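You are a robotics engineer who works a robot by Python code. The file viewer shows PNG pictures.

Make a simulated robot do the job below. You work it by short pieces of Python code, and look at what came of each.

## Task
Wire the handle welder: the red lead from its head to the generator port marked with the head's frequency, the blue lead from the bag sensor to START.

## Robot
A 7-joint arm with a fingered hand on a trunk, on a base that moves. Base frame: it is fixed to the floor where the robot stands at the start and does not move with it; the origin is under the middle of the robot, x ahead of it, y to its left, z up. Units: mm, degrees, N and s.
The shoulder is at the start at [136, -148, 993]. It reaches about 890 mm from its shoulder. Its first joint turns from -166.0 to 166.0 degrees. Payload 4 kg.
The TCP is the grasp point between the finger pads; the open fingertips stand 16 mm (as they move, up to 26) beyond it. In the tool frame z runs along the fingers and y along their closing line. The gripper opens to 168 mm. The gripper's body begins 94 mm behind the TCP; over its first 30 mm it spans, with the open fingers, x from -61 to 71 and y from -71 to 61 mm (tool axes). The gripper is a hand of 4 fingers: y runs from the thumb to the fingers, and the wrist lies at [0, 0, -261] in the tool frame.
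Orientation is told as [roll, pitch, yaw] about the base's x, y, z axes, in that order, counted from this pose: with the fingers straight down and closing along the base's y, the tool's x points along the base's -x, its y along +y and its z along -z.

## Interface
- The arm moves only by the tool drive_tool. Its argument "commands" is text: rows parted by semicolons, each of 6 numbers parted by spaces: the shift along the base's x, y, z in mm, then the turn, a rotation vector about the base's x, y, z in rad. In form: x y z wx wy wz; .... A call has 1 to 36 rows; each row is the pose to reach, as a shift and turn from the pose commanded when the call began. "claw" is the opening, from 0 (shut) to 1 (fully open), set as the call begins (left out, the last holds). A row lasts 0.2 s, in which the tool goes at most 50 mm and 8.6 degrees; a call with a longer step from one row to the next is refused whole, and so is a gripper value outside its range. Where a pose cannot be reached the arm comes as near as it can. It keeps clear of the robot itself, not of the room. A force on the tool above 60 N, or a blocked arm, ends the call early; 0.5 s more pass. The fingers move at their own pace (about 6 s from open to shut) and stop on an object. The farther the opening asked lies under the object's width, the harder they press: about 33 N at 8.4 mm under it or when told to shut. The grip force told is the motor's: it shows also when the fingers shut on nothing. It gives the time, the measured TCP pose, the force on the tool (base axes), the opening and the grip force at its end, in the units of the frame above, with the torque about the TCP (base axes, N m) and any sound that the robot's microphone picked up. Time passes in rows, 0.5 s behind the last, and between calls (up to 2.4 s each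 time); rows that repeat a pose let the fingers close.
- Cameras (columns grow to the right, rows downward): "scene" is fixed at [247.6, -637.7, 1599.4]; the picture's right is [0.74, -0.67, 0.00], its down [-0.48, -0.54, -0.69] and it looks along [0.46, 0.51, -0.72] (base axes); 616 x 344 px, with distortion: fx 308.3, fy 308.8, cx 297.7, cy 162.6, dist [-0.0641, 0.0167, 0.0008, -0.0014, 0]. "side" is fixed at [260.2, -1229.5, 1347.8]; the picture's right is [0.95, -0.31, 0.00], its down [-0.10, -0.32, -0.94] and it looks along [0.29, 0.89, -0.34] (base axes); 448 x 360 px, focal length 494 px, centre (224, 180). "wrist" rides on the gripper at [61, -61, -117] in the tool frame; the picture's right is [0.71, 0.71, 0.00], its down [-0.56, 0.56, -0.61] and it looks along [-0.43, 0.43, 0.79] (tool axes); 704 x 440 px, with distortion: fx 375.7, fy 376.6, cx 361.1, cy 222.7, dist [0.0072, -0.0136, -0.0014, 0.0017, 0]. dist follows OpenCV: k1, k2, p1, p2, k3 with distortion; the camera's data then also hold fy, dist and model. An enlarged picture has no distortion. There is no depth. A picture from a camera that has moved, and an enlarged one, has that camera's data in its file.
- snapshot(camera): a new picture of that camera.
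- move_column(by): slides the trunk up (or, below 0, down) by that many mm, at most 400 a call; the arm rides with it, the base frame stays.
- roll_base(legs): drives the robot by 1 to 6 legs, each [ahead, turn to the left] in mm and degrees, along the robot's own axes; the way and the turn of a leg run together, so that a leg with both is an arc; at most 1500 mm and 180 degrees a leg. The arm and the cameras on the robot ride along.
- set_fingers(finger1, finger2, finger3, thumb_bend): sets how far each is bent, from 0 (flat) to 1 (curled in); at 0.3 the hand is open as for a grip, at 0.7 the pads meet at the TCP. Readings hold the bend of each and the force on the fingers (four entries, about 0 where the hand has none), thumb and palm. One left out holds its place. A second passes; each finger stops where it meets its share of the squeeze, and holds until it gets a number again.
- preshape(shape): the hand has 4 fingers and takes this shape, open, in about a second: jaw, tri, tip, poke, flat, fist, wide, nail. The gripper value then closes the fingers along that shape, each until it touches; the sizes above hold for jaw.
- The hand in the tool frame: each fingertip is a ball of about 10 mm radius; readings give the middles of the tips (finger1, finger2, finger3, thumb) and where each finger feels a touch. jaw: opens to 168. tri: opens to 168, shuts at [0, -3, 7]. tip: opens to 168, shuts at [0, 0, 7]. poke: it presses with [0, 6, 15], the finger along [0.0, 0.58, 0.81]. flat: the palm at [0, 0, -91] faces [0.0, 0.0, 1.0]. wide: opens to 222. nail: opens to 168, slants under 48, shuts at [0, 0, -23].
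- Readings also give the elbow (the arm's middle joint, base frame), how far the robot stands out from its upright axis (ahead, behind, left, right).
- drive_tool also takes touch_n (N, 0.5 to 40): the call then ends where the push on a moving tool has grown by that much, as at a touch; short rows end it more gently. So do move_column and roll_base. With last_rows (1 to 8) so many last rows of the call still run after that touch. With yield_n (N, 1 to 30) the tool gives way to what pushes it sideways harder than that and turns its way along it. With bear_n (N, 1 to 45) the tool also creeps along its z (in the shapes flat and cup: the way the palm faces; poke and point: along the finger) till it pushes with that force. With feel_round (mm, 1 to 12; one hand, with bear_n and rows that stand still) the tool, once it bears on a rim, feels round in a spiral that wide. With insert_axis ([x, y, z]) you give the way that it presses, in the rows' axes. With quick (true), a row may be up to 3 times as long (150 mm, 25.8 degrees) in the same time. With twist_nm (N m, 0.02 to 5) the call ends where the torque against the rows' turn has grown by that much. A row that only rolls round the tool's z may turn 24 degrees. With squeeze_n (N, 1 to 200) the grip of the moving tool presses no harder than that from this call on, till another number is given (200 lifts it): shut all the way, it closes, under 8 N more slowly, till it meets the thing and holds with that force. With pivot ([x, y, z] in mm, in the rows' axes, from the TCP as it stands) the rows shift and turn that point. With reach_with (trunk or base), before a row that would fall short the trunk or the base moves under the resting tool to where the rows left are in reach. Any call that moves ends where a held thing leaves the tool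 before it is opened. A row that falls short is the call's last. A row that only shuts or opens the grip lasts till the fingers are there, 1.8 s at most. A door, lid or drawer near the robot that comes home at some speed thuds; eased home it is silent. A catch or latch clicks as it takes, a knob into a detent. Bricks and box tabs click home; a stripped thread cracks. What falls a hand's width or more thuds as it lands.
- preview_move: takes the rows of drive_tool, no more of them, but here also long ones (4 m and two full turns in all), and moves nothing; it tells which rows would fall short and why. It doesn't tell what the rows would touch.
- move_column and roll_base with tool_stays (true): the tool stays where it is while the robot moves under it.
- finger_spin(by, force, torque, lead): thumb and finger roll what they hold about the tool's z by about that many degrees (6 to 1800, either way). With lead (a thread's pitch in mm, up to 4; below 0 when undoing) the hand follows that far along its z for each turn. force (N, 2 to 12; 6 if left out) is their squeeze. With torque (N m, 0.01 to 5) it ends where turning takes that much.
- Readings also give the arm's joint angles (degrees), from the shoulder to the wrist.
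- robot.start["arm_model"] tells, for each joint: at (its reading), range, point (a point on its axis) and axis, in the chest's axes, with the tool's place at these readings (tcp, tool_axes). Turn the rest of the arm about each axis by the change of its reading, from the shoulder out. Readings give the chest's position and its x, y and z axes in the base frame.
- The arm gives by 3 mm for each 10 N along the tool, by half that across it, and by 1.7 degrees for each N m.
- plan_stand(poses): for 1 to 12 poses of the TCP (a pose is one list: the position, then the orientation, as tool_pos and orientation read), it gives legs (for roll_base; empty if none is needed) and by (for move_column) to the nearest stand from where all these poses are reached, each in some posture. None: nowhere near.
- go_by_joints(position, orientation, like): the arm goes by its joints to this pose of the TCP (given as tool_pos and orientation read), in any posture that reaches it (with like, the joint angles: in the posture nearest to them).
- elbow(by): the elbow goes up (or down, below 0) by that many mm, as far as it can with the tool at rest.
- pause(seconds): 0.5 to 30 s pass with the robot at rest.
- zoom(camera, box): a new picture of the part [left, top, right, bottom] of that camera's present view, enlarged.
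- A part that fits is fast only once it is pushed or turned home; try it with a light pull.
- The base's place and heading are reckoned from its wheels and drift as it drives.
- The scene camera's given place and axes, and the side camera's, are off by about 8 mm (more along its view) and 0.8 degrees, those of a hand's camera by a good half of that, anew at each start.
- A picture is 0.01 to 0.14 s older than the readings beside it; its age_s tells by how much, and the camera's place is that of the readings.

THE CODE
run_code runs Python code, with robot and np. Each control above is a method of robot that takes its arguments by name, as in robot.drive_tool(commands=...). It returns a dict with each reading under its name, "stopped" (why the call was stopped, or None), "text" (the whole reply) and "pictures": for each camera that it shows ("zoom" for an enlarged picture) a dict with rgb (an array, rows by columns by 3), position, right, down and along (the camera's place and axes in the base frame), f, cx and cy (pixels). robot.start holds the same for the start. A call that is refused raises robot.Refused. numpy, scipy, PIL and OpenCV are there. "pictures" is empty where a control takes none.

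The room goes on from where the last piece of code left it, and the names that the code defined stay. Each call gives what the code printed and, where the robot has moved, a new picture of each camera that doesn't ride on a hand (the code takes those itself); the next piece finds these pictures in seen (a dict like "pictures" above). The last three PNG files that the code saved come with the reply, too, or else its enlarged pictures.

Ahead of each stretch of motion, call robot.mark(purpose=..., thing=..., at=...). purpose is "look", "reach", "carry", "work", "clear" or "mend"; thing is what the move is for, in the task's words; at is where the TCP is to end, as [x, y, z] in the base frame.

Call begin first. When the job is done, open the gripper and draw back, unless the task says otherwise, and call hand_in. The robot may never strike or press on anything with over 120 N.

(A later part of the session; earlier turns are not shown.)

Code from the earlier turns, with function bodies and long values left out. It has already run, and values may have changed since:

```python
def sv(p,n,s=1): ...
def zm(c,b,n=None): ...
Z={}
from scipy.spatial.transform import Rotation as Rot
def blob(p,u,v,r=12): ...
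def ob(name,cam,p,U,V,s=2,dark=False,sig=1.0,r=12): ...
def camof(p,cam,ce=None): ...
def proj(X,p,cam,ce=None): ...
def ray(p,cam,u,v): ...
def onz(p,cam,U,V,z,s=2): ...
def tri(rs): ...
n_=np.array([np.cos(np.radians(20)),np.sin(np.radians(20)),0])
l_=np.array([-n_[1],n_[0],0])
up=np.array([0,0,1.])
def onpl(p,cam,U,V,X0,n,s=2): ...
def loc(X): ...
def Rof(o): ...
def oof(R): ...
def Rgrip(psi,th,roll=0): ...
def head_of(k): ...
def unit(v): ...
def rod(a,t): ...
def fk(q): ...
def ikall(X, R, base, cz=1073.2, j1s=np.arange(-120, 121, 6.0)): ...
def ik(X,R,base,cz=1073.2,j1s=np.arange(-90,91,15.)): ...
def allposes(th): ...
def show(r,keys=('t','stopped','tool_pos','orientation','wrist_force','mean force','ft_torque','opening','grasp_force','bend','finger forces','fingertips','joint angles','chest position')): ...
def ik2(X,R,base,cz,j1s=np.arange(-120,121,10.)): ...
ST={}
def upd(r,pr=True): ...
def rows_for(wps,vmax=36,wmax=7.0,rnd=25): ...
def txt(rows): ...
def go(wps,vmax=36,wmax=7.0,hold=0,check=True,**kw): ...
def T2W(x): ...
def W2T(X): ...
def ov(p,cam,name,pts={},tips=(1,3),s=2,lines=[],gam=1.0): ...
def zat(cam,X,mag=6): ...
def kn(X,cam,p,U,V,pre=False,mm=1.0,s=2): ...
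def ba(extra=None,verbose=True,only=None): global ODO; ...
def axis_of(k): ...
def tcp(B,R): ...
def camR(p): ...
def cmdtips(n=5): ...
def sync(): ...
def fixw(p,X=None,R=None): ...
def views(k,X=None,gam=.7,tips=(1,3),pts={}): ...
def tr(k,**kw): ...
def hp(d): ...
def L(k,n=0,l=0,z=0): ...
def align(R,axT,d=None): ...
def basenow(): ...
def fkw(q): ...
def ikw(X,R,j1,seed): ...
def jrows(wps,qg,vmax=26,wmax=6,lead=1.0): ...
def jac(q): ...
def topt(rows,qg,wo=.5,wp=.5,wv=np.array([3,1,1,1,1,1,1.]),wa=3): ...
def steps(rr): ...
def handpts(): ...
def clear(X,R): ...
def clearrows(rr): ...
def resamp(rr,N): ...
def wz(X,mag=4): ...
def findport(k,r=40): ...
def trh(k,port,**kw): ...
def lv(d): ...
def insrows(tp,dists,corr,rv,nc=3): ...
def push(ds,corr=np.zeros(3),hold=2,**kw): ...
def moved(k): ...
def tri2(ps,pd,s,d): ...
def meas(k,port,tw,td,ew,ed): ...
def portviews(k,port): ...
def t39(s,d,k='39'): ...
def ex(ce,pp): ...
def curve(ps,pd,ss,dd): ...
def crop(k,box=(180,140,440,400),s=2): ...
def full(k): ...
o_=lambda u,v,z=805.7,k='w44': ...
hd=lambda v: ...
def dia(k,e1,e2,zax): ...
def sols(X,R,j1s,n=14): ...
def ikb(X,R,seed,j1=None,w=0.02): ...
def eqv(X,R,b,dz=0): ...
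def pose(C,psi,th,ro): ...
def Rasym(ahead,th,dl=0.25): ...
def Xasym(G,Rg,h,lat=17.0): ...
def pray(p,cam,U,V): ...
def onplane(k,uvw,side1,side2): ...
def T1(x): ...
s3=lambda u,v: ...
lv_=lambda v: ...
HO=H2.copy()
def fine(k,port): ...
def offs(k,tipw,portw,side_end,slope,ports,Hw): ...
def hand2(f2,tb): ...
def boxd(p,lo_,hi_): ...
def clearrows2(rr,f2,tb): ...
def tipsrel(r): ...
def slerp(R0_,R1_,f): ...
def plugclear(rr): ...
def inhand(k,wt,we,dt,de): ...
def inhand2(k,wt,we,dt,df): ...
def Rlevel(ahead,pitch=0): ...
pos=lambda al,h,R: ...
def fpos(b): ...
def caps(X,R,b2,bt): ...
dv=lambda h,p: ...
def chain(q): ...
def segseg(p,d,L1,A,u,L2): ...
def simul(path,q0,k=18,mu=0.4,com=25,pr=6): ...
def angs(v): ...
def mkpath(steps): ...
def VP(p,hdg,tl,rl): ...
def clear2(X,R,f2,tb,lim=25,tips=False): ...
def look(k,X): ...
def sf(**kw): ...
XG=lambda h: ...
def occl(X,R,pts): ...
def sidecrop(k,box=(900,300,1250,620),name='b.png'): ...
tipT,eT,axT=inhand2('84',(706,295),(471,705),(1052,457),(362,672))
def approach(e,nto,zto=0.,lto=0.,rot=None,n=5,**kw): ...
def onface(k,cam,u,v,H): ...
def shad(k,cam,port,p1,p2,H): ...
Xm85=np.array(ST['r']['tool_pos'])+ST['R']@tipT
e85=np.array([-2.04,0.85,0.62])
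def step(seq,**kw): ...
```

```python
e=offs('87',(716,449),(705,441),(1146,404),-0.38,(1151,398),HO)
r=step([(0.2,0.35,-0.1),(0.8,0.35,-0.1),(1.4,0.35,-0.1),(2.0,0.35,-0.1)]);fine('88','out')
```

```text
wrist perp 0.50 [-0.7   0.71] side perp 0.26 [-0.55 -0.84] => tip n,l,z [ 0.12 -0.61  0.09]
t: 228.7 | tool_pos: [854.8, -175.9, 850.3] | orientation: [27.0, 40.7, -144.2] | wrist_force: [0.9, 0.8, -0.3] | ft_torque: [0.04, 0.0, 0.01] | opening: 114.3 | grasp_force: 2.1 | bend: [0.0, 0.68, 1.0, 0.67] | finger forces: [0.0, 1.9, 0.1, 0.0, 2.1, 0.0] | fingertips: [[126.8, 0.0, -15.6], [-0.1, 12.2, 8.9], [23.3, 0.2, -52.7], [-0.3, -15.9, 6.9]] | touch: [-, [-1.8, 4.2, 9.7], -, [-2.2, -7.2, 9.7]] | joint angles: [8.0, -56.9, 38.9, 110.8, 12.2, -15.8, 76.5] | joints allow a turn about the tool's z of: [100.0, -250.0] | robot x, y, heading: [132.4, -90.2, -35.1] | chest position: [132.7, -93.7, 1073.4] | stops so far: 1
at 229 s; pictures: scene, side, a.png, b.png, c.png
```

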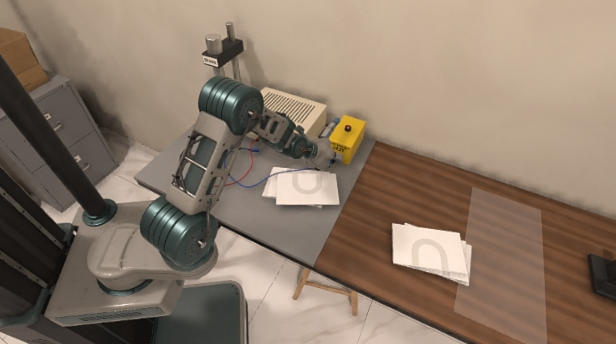

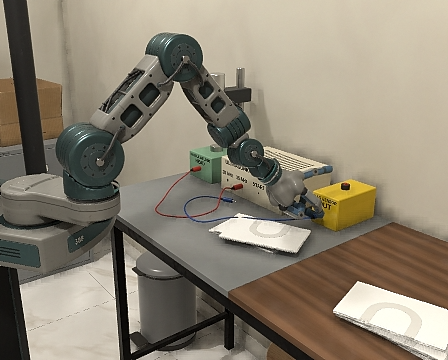

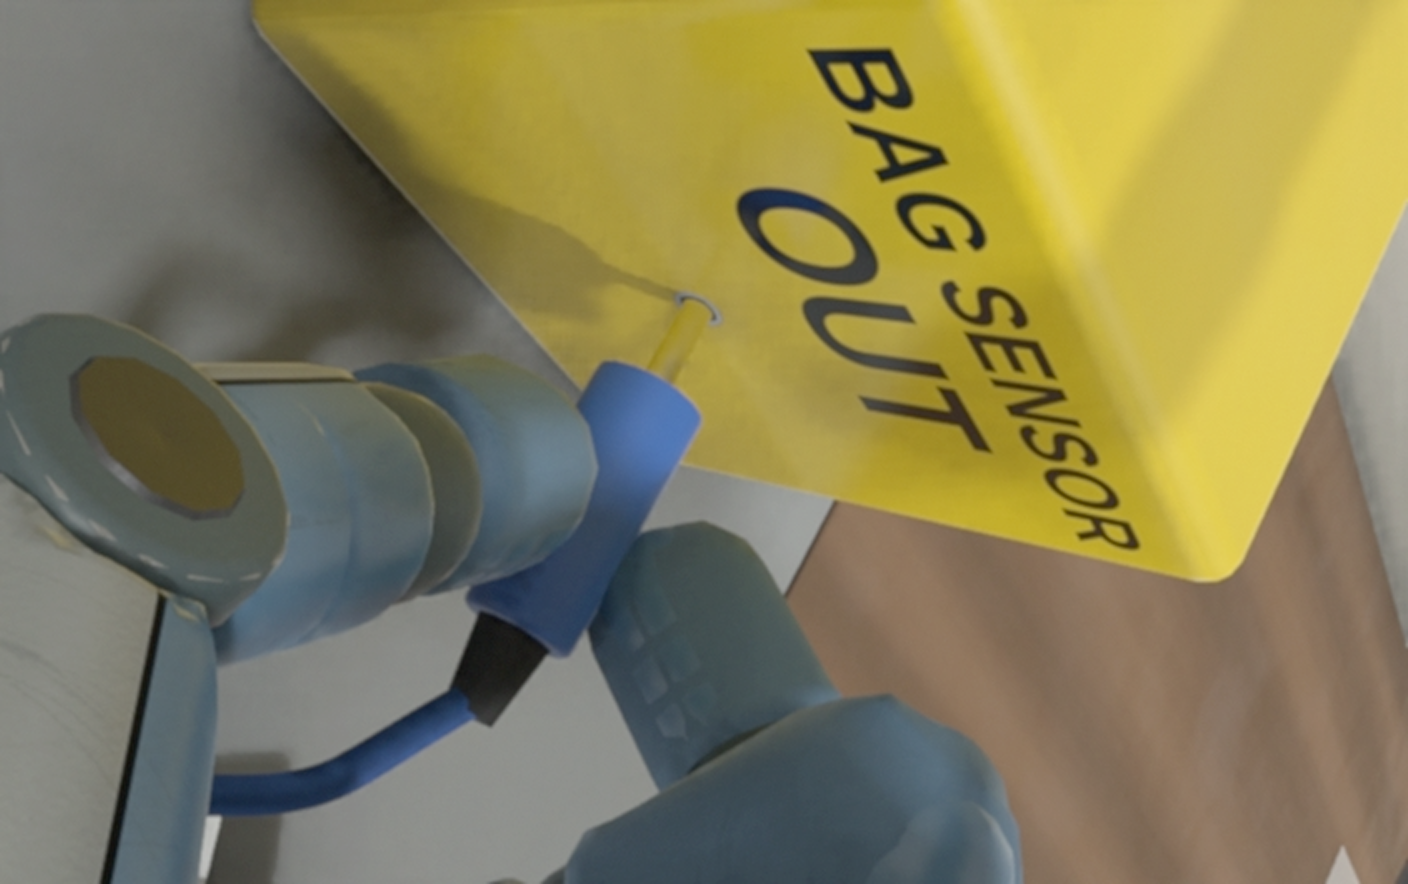

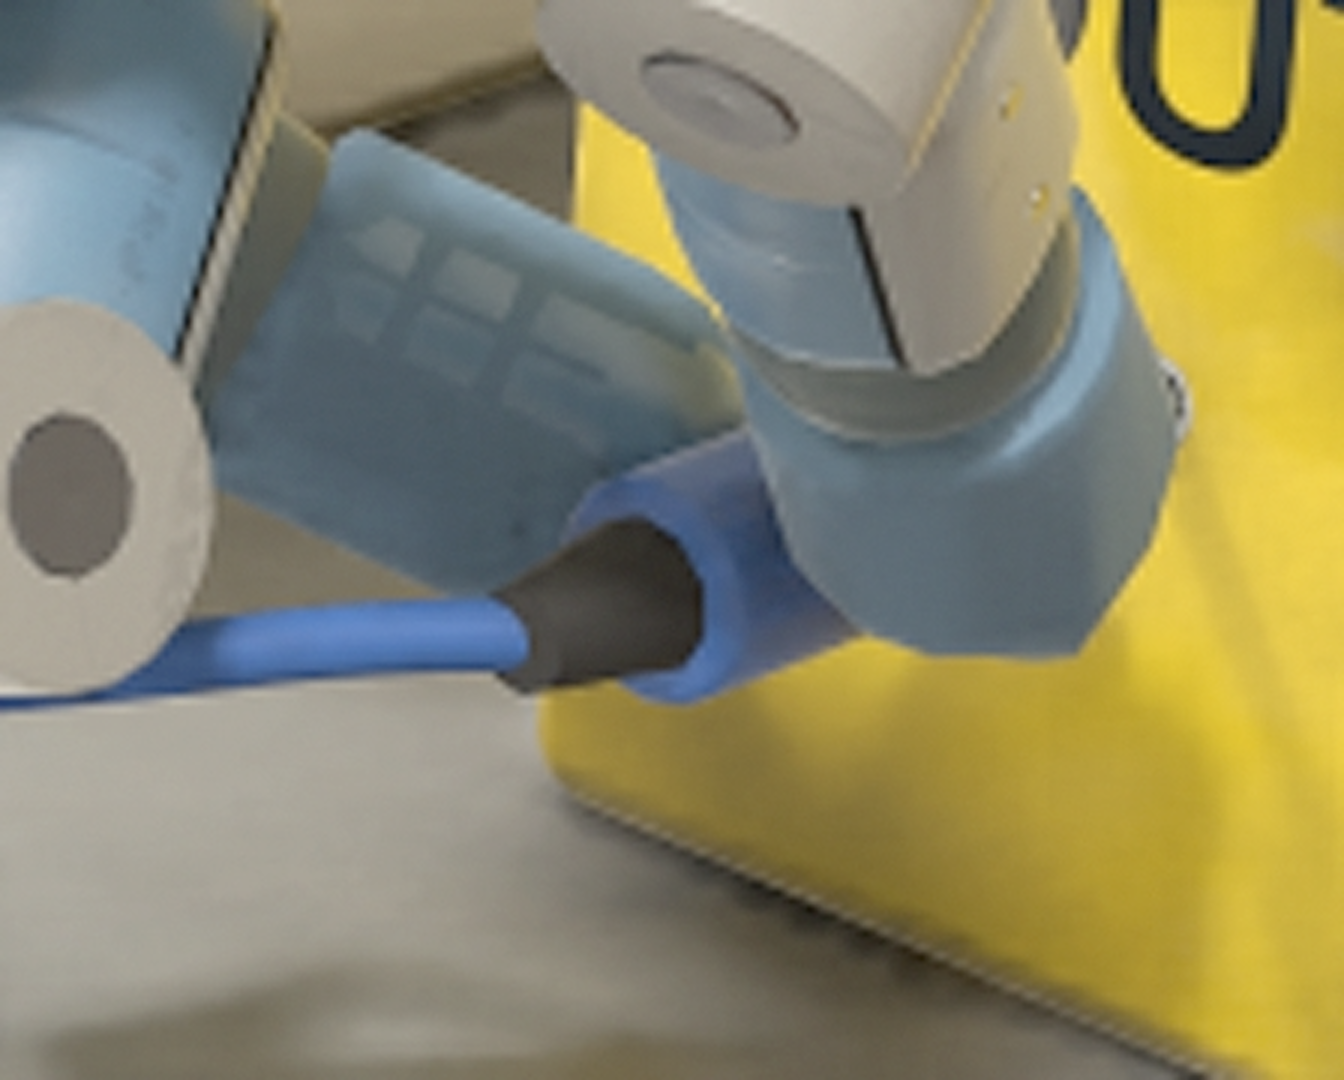

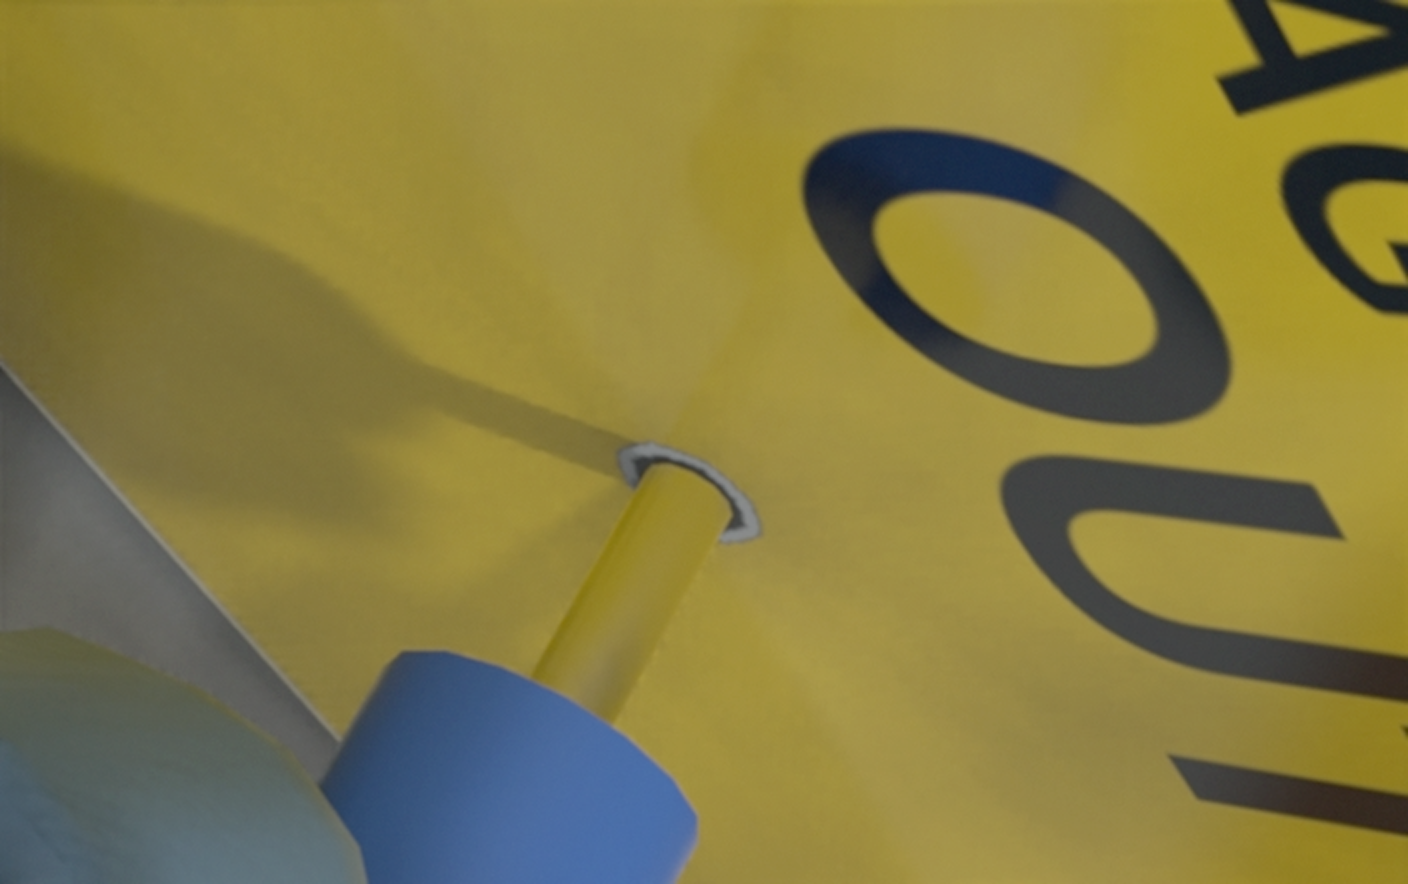

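```python
r=step([(0.5,0.2,0.15),(1.2,0.2,0.15),(1.9,0.2,0.15),(2.6,0.2,0.15),(3.1,0.2,0.15)]);fine('89','out')
```

```text
t: 230.2 | tool_pos: [856.9, -175.6, 851.5] | orientation: [27.0, 40.8, -144.2] | wrist_force: [0.1, 0.4, -0.3] | ft_torque: [0.01, -0.02, -0.02] | opening: 114.2 | grasp_force: 0.2 | bend: [0.0, 0.7, 1.0, 0.68] | finger forces: [0.0, 0.1, 0.0, 0.0, 0.0, 0.0] | fingertips: [[126.8, 0.0, -15.6], [-0.8, 9.6, 7.7], [23.3, 0.2, -52.7], [1.0, -13.2, 7.2]] | joint angles: [7.7, -56.6, 39.1, 110.2, 12.1, -15.4, 76.4] | joints allow a turn about the tool's z of: [100.0, -250.0] | robot x, y, heading: [132.4, -90.2, -35.1] | chest position: [132.6, -93.7, 1073.4] | stops so far: 1 | stopped in row 5: the held thing left the tool; the commanded pose is now the measured one
at 230 s; pictures: scene, side, a.png, b.png, c.png
```

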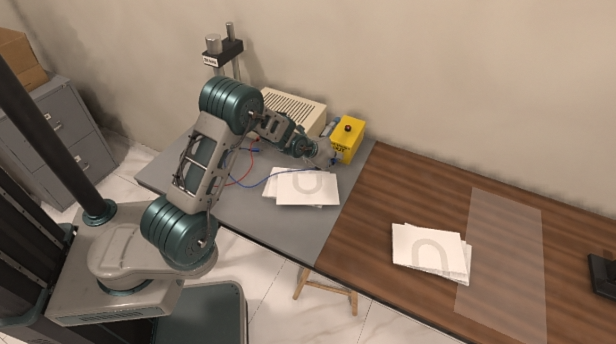

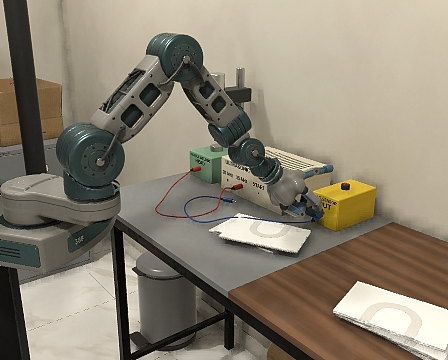

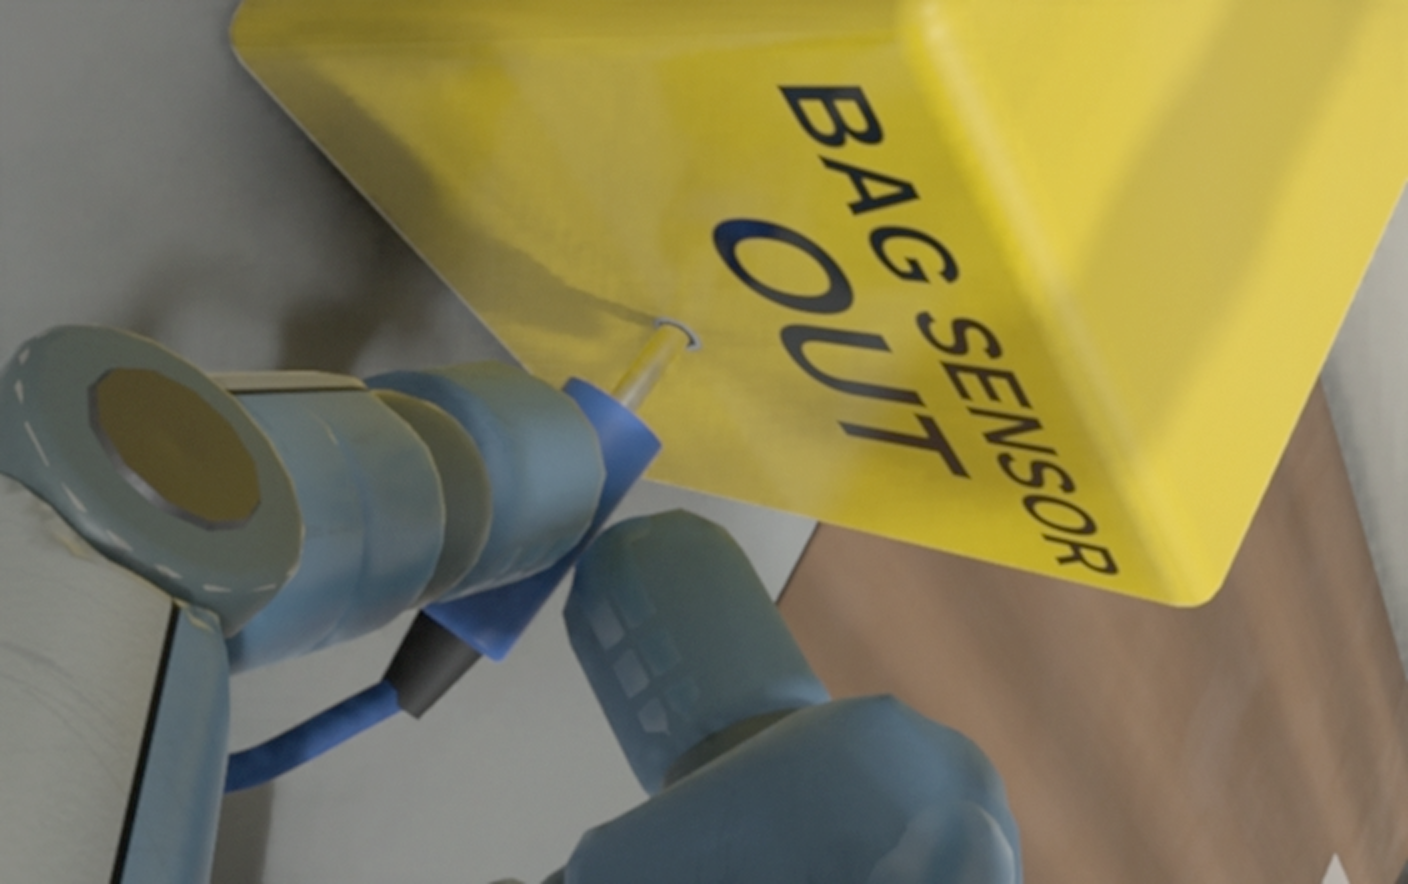

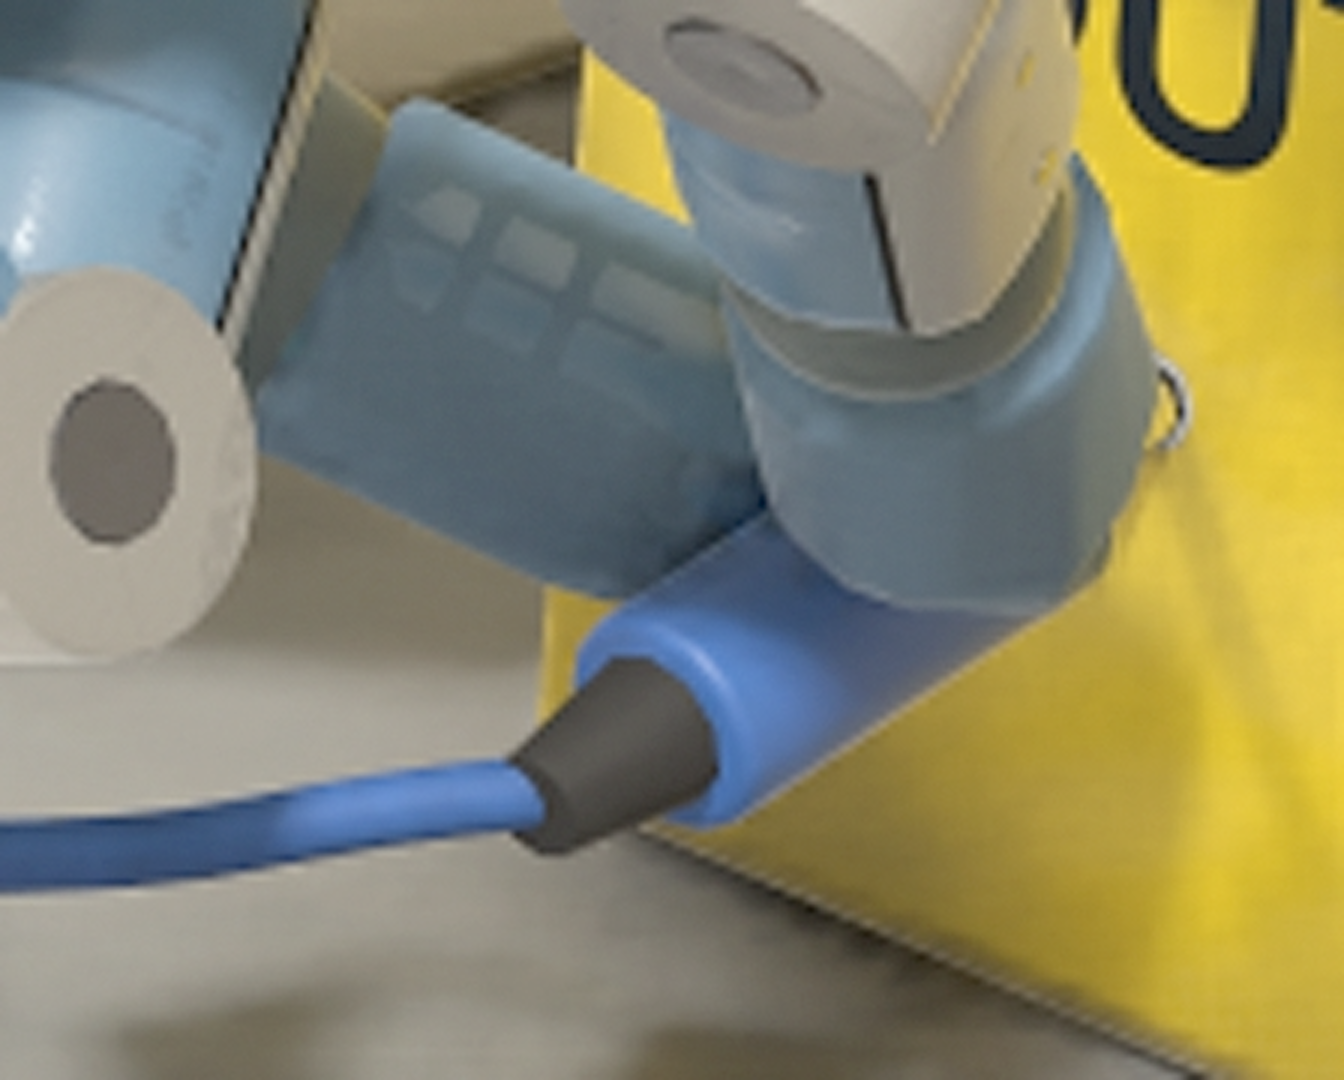

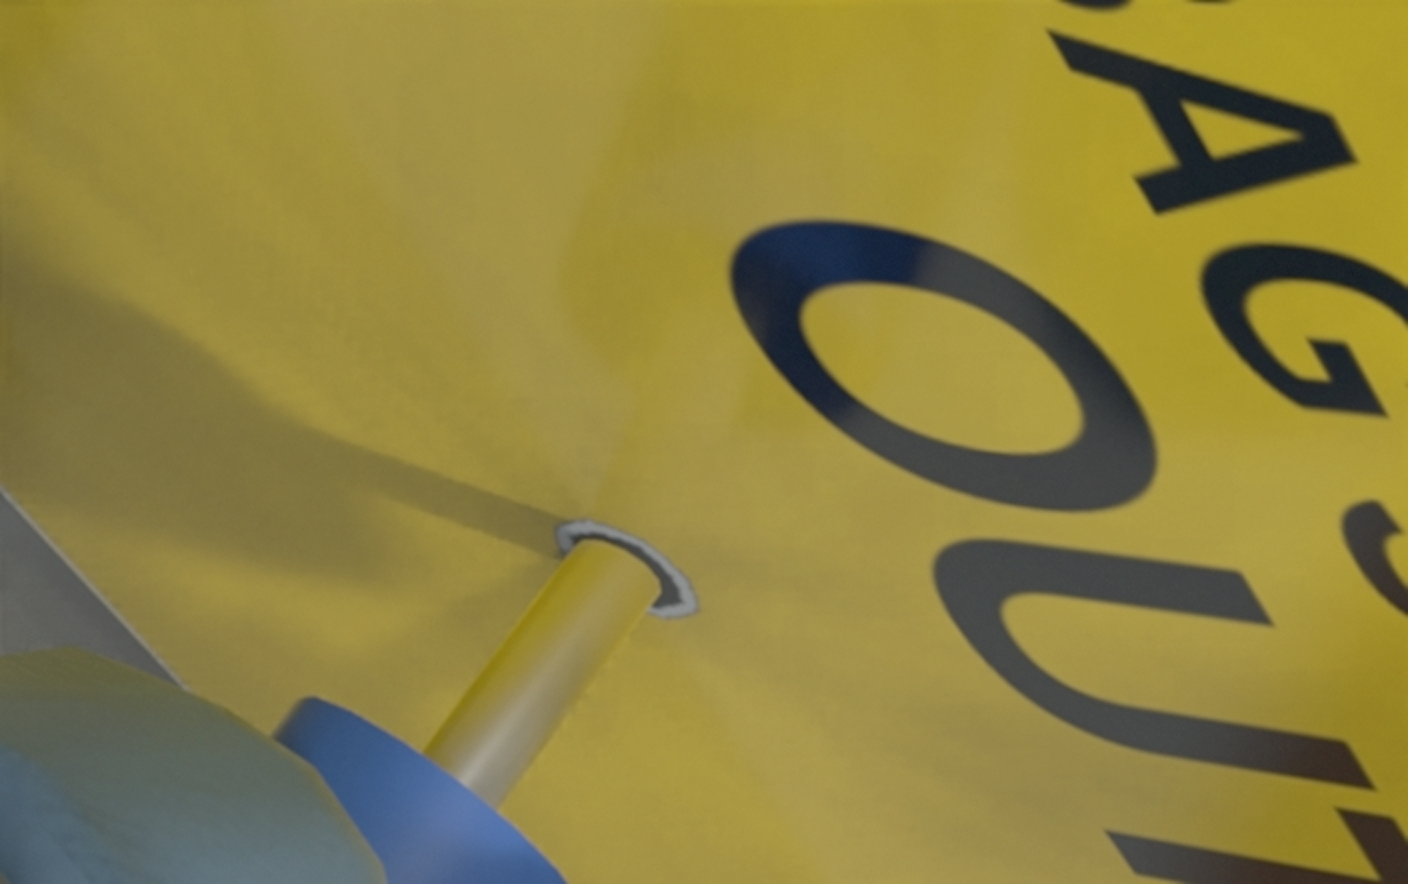

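```python
sd1,sd2=s3(1151,404),s3(537,806)
pe=onplane('89',(675,335),sd1,sd2);en=onplane('89',(401,698),sd1,sd2)
axW=unit(pe-en);print(pe,en,np.linalg.norm(pe-en),hd(axW),np.degrees(np.arcsin(axW[2])),lv(pe-HO),lv(en-pe))
CT_=np.array([0,-1.3,7.6]);F2=np.array([0,12.7,8.3]);TB=np.array([0,-15.3,6.9])
Z['d89b']=Z['d89'];print(inhand2('89',(675,335),(401,698),(1151,404),(537,806)))
Gp=en+22.5*axW   # 31 behind the tip
yv=ST['R']@unit(F2-TB);print('skew',np.degrees(np.arcsin(yv@axW)))
Rg=ST['R'].copy()
# remove skew
ax_=unit(np.cross(yv,axW));Rg=Rot.from_rotvec(-ax_*np.arcsin(yv@axW)).as_matrix()@Rg;yv=Rg@unit(F2-TB);print('skew',np.degrees(np.arcsin(yv@axW)))
dn=unit(np.cross(yv,axW));dn*=-np.sign(dn[2])
Xg=Gp-1.0*dn-Rg@CT_;print('move',lv(Xg-ST['X']),Rg.T@(Xg-ST['X']))
Rl=align(Rg,Rg.T@axW);Xl=pe+Rl@Rg.T@(Xg-pe);print(lv(Xl-Xg),clear2(Xl+10*n_,Rl,F2,TB,30),clear2(Xg,Rg,(0,21,7),(0,-21,7),30))
```

```text
[ 889.88 -166.49  838.95] [ 844.44 -184.39  829.08] 49.82712641143044 21.50606355464863 11.43099043734392 [-1.01 -0.31  0.43] [-48.82  -1.28  -9.88]
89 len 49.8 pitch 11.4 head 21.5 axT [0.85 0.   0.53] behind tip 25.9 out 12.2 side 0.3 skew -1.6
(array([15.53, -2.82, 31.6 ]), array([-26.74,  -2.92,   5.24]), array([0.85, 0.  , 0.53]))
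skew 1.6271852365502022
skew 4.002017913212389e-15
move [  0.8   -2.34 -11.09] [-7.17 -1.6   8.66]
[0.87 0.83 6.37] {'sens': (6.7, 'tip'), 'lamp': (8.8, 'f1')} {'gen': (26.8, 'cam'), 'sens': (15.3, 'tip'), 'lamp': (19.3, 'f1'), 'low': (17.9, 'f3'), 'table': (24.7, 'th'), 'top': (13.3, 'f3')}
at 230 s; pictures: none, as the robot has not moved
```

```python
Xg=Gp-1.8*dn-Rg@np.array([0,-0.8,7.6])
robot.mark(purpose='mend',thing='blue lead',at=[float(v) for v in np.round(Xg)])
r=sf(finger2=0.655,thumb_bend=0.655)
r=go([(Xg,Rg)],4,3);sync();fine('90','out');ov(Z['w90'],'wrist','a.png',tips=(1,3),gam=.7);ov(Z['d90'],'side','b.png',tips=(1,3),s=3,gam=.7)
```

```text
{'finger2': 0.655, 'thumb_bend': 0.655} t 231.3 bend [0.0, 0.65, 1.0, 0.65] F [0.0, 0.0, 0.0, 0.0, 0.0, 0.0] f2 [-1.1 20.   7.2] th [  0.8 -19.7   6.1] f3 [ 23.3   0.2 -52.7] dist 39.8 []
t: 232.7 | tool_pos: [859.4, -175.6, 840.1] | orientation: [26.8, 41.3, -145.9] | wrist_force: [-0.3, -0.2, -0.2] | ft_torque: [-0.02, 0.01, 0.03] | opening: 114.9 | grasp_force: 0.1 | bend: [0.0, 0.65, 1.0, 0.65] | finger forces: [0.0, 0.0, 0.0, 0.0, 0.0, 0.1] | fingertips: [[126.8, 0.0, -15.6], [0.0, 20.2, 5.9], [23.3, 0.2, -52.7], [0.8, -19.7, 6.1]] | joint angles: [6.9, -56.3, 41.1, 109.8, 13.4, -17.0, 78.7] | joints allow a turn about the tool's z of: [90.0, -250.0] | robot x, y, heading: [132.4, -90.2, -35.1] | chest position: [132.7, -93.7, 1073.4] | stops so far: 1
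at 233 s; pictures: scene, side, c.png, a.png, b.png
```

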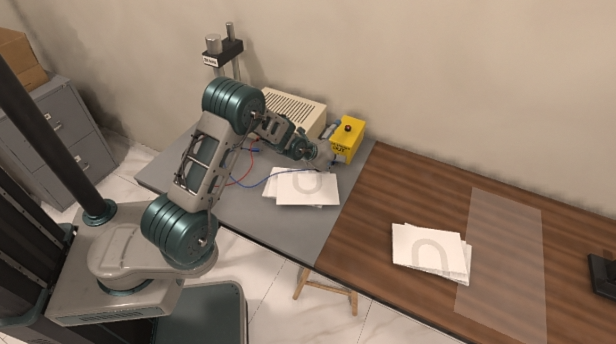

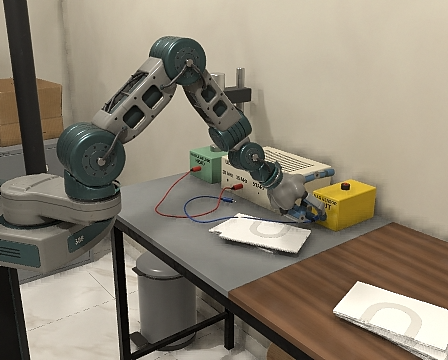

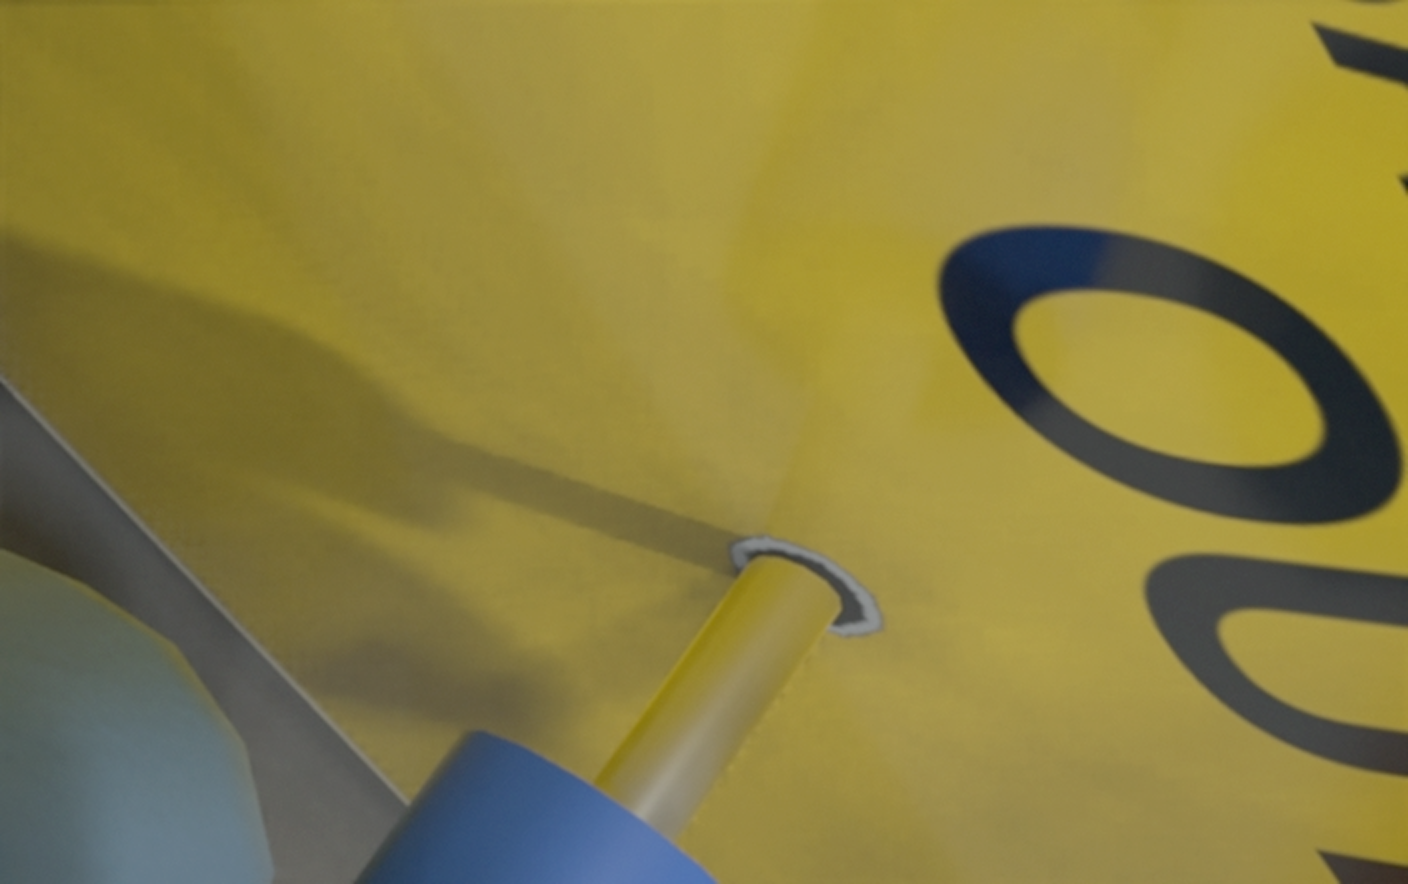

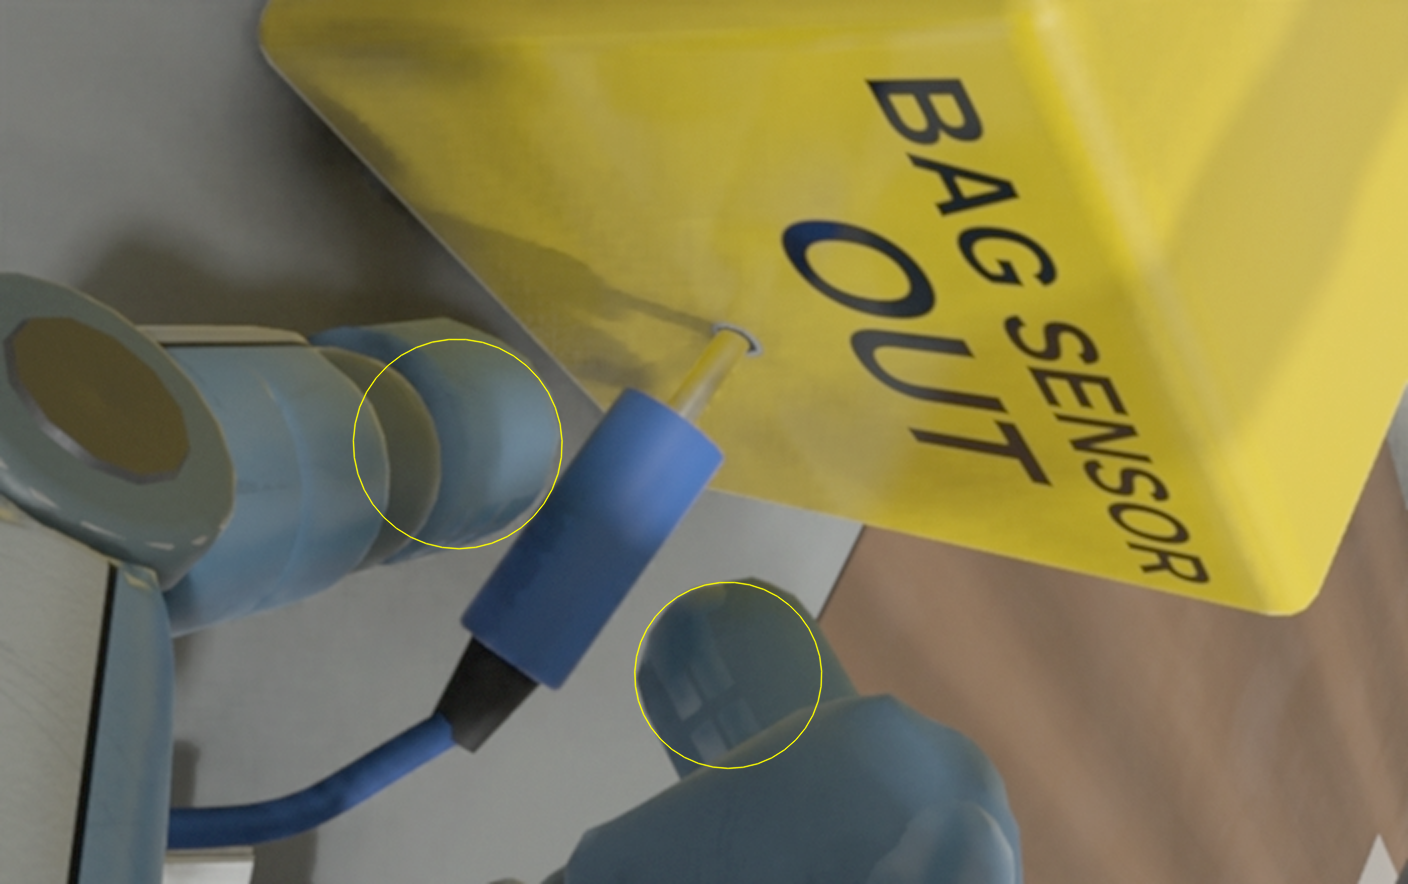

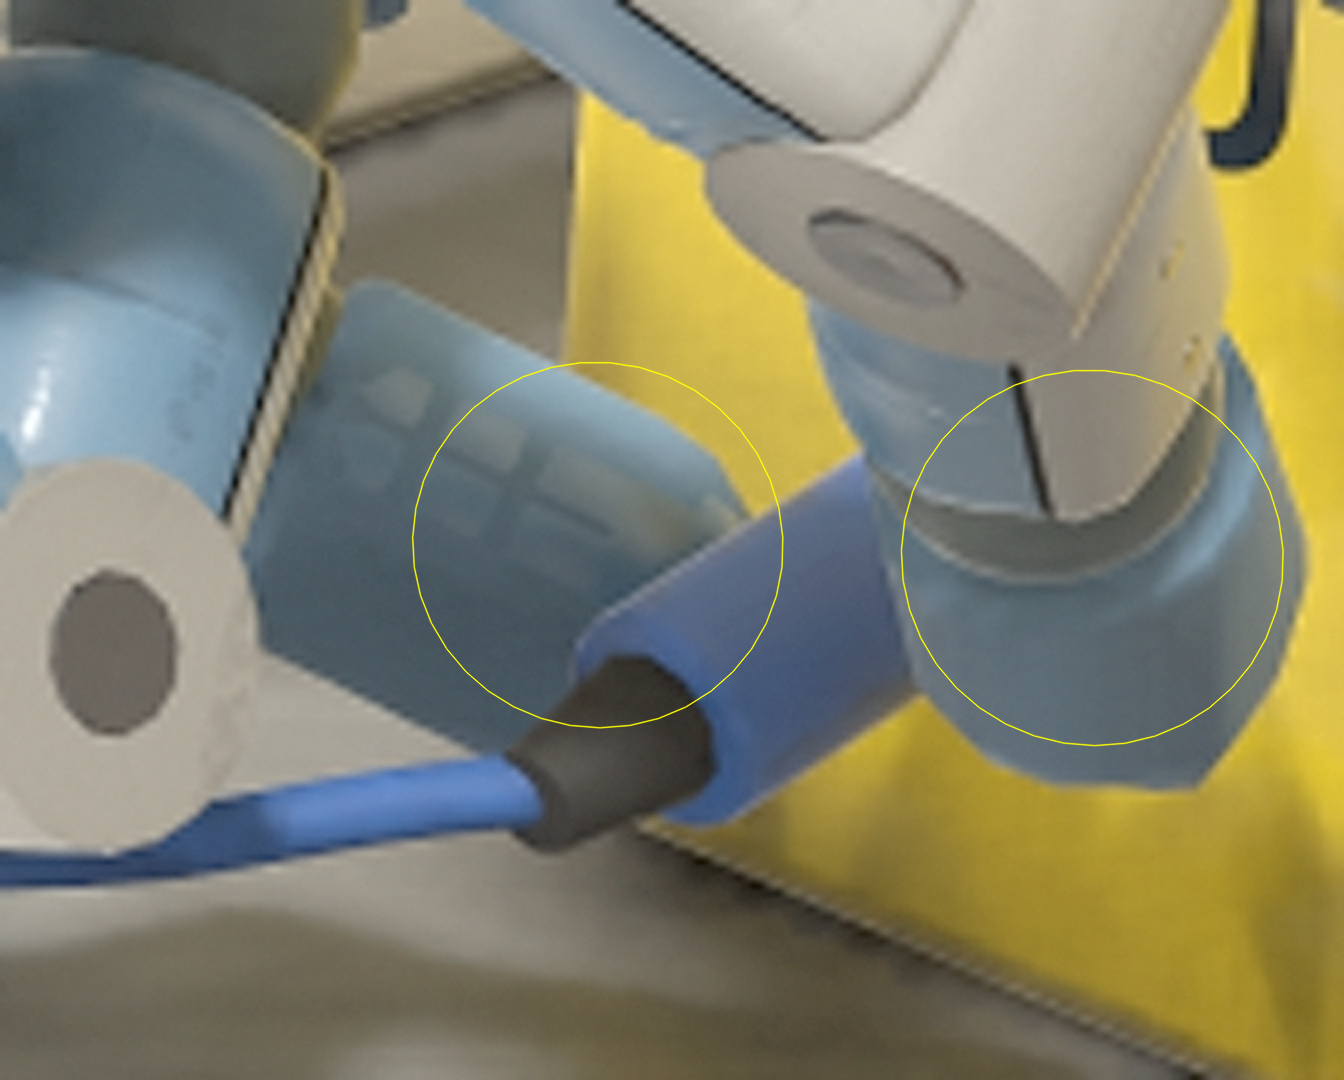

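```python
r=sf(finger2=0.682,thumb_bend=0.690);fine('91','out')
```

```text
{'finger2': 0.682, 'thumb_bend': 0.69} t 233.9 bend [0.0, 0.67, 1.0, 0.68] F [0.1, 6.9, 0.1, 0.1, 6.2, 0.1] f2 [-0.3 14.   7.8] th [  0.2 -12.1   6.4] f3 [ 23.3   0.2 -52.7] dist 26.1 ['touch: [-, [-0.7, 6.4, 6.8], -, [0.2, -5.2, 8.3]]']
at 234 s; pictures: scene, side, a.png, b.png, c.png
```

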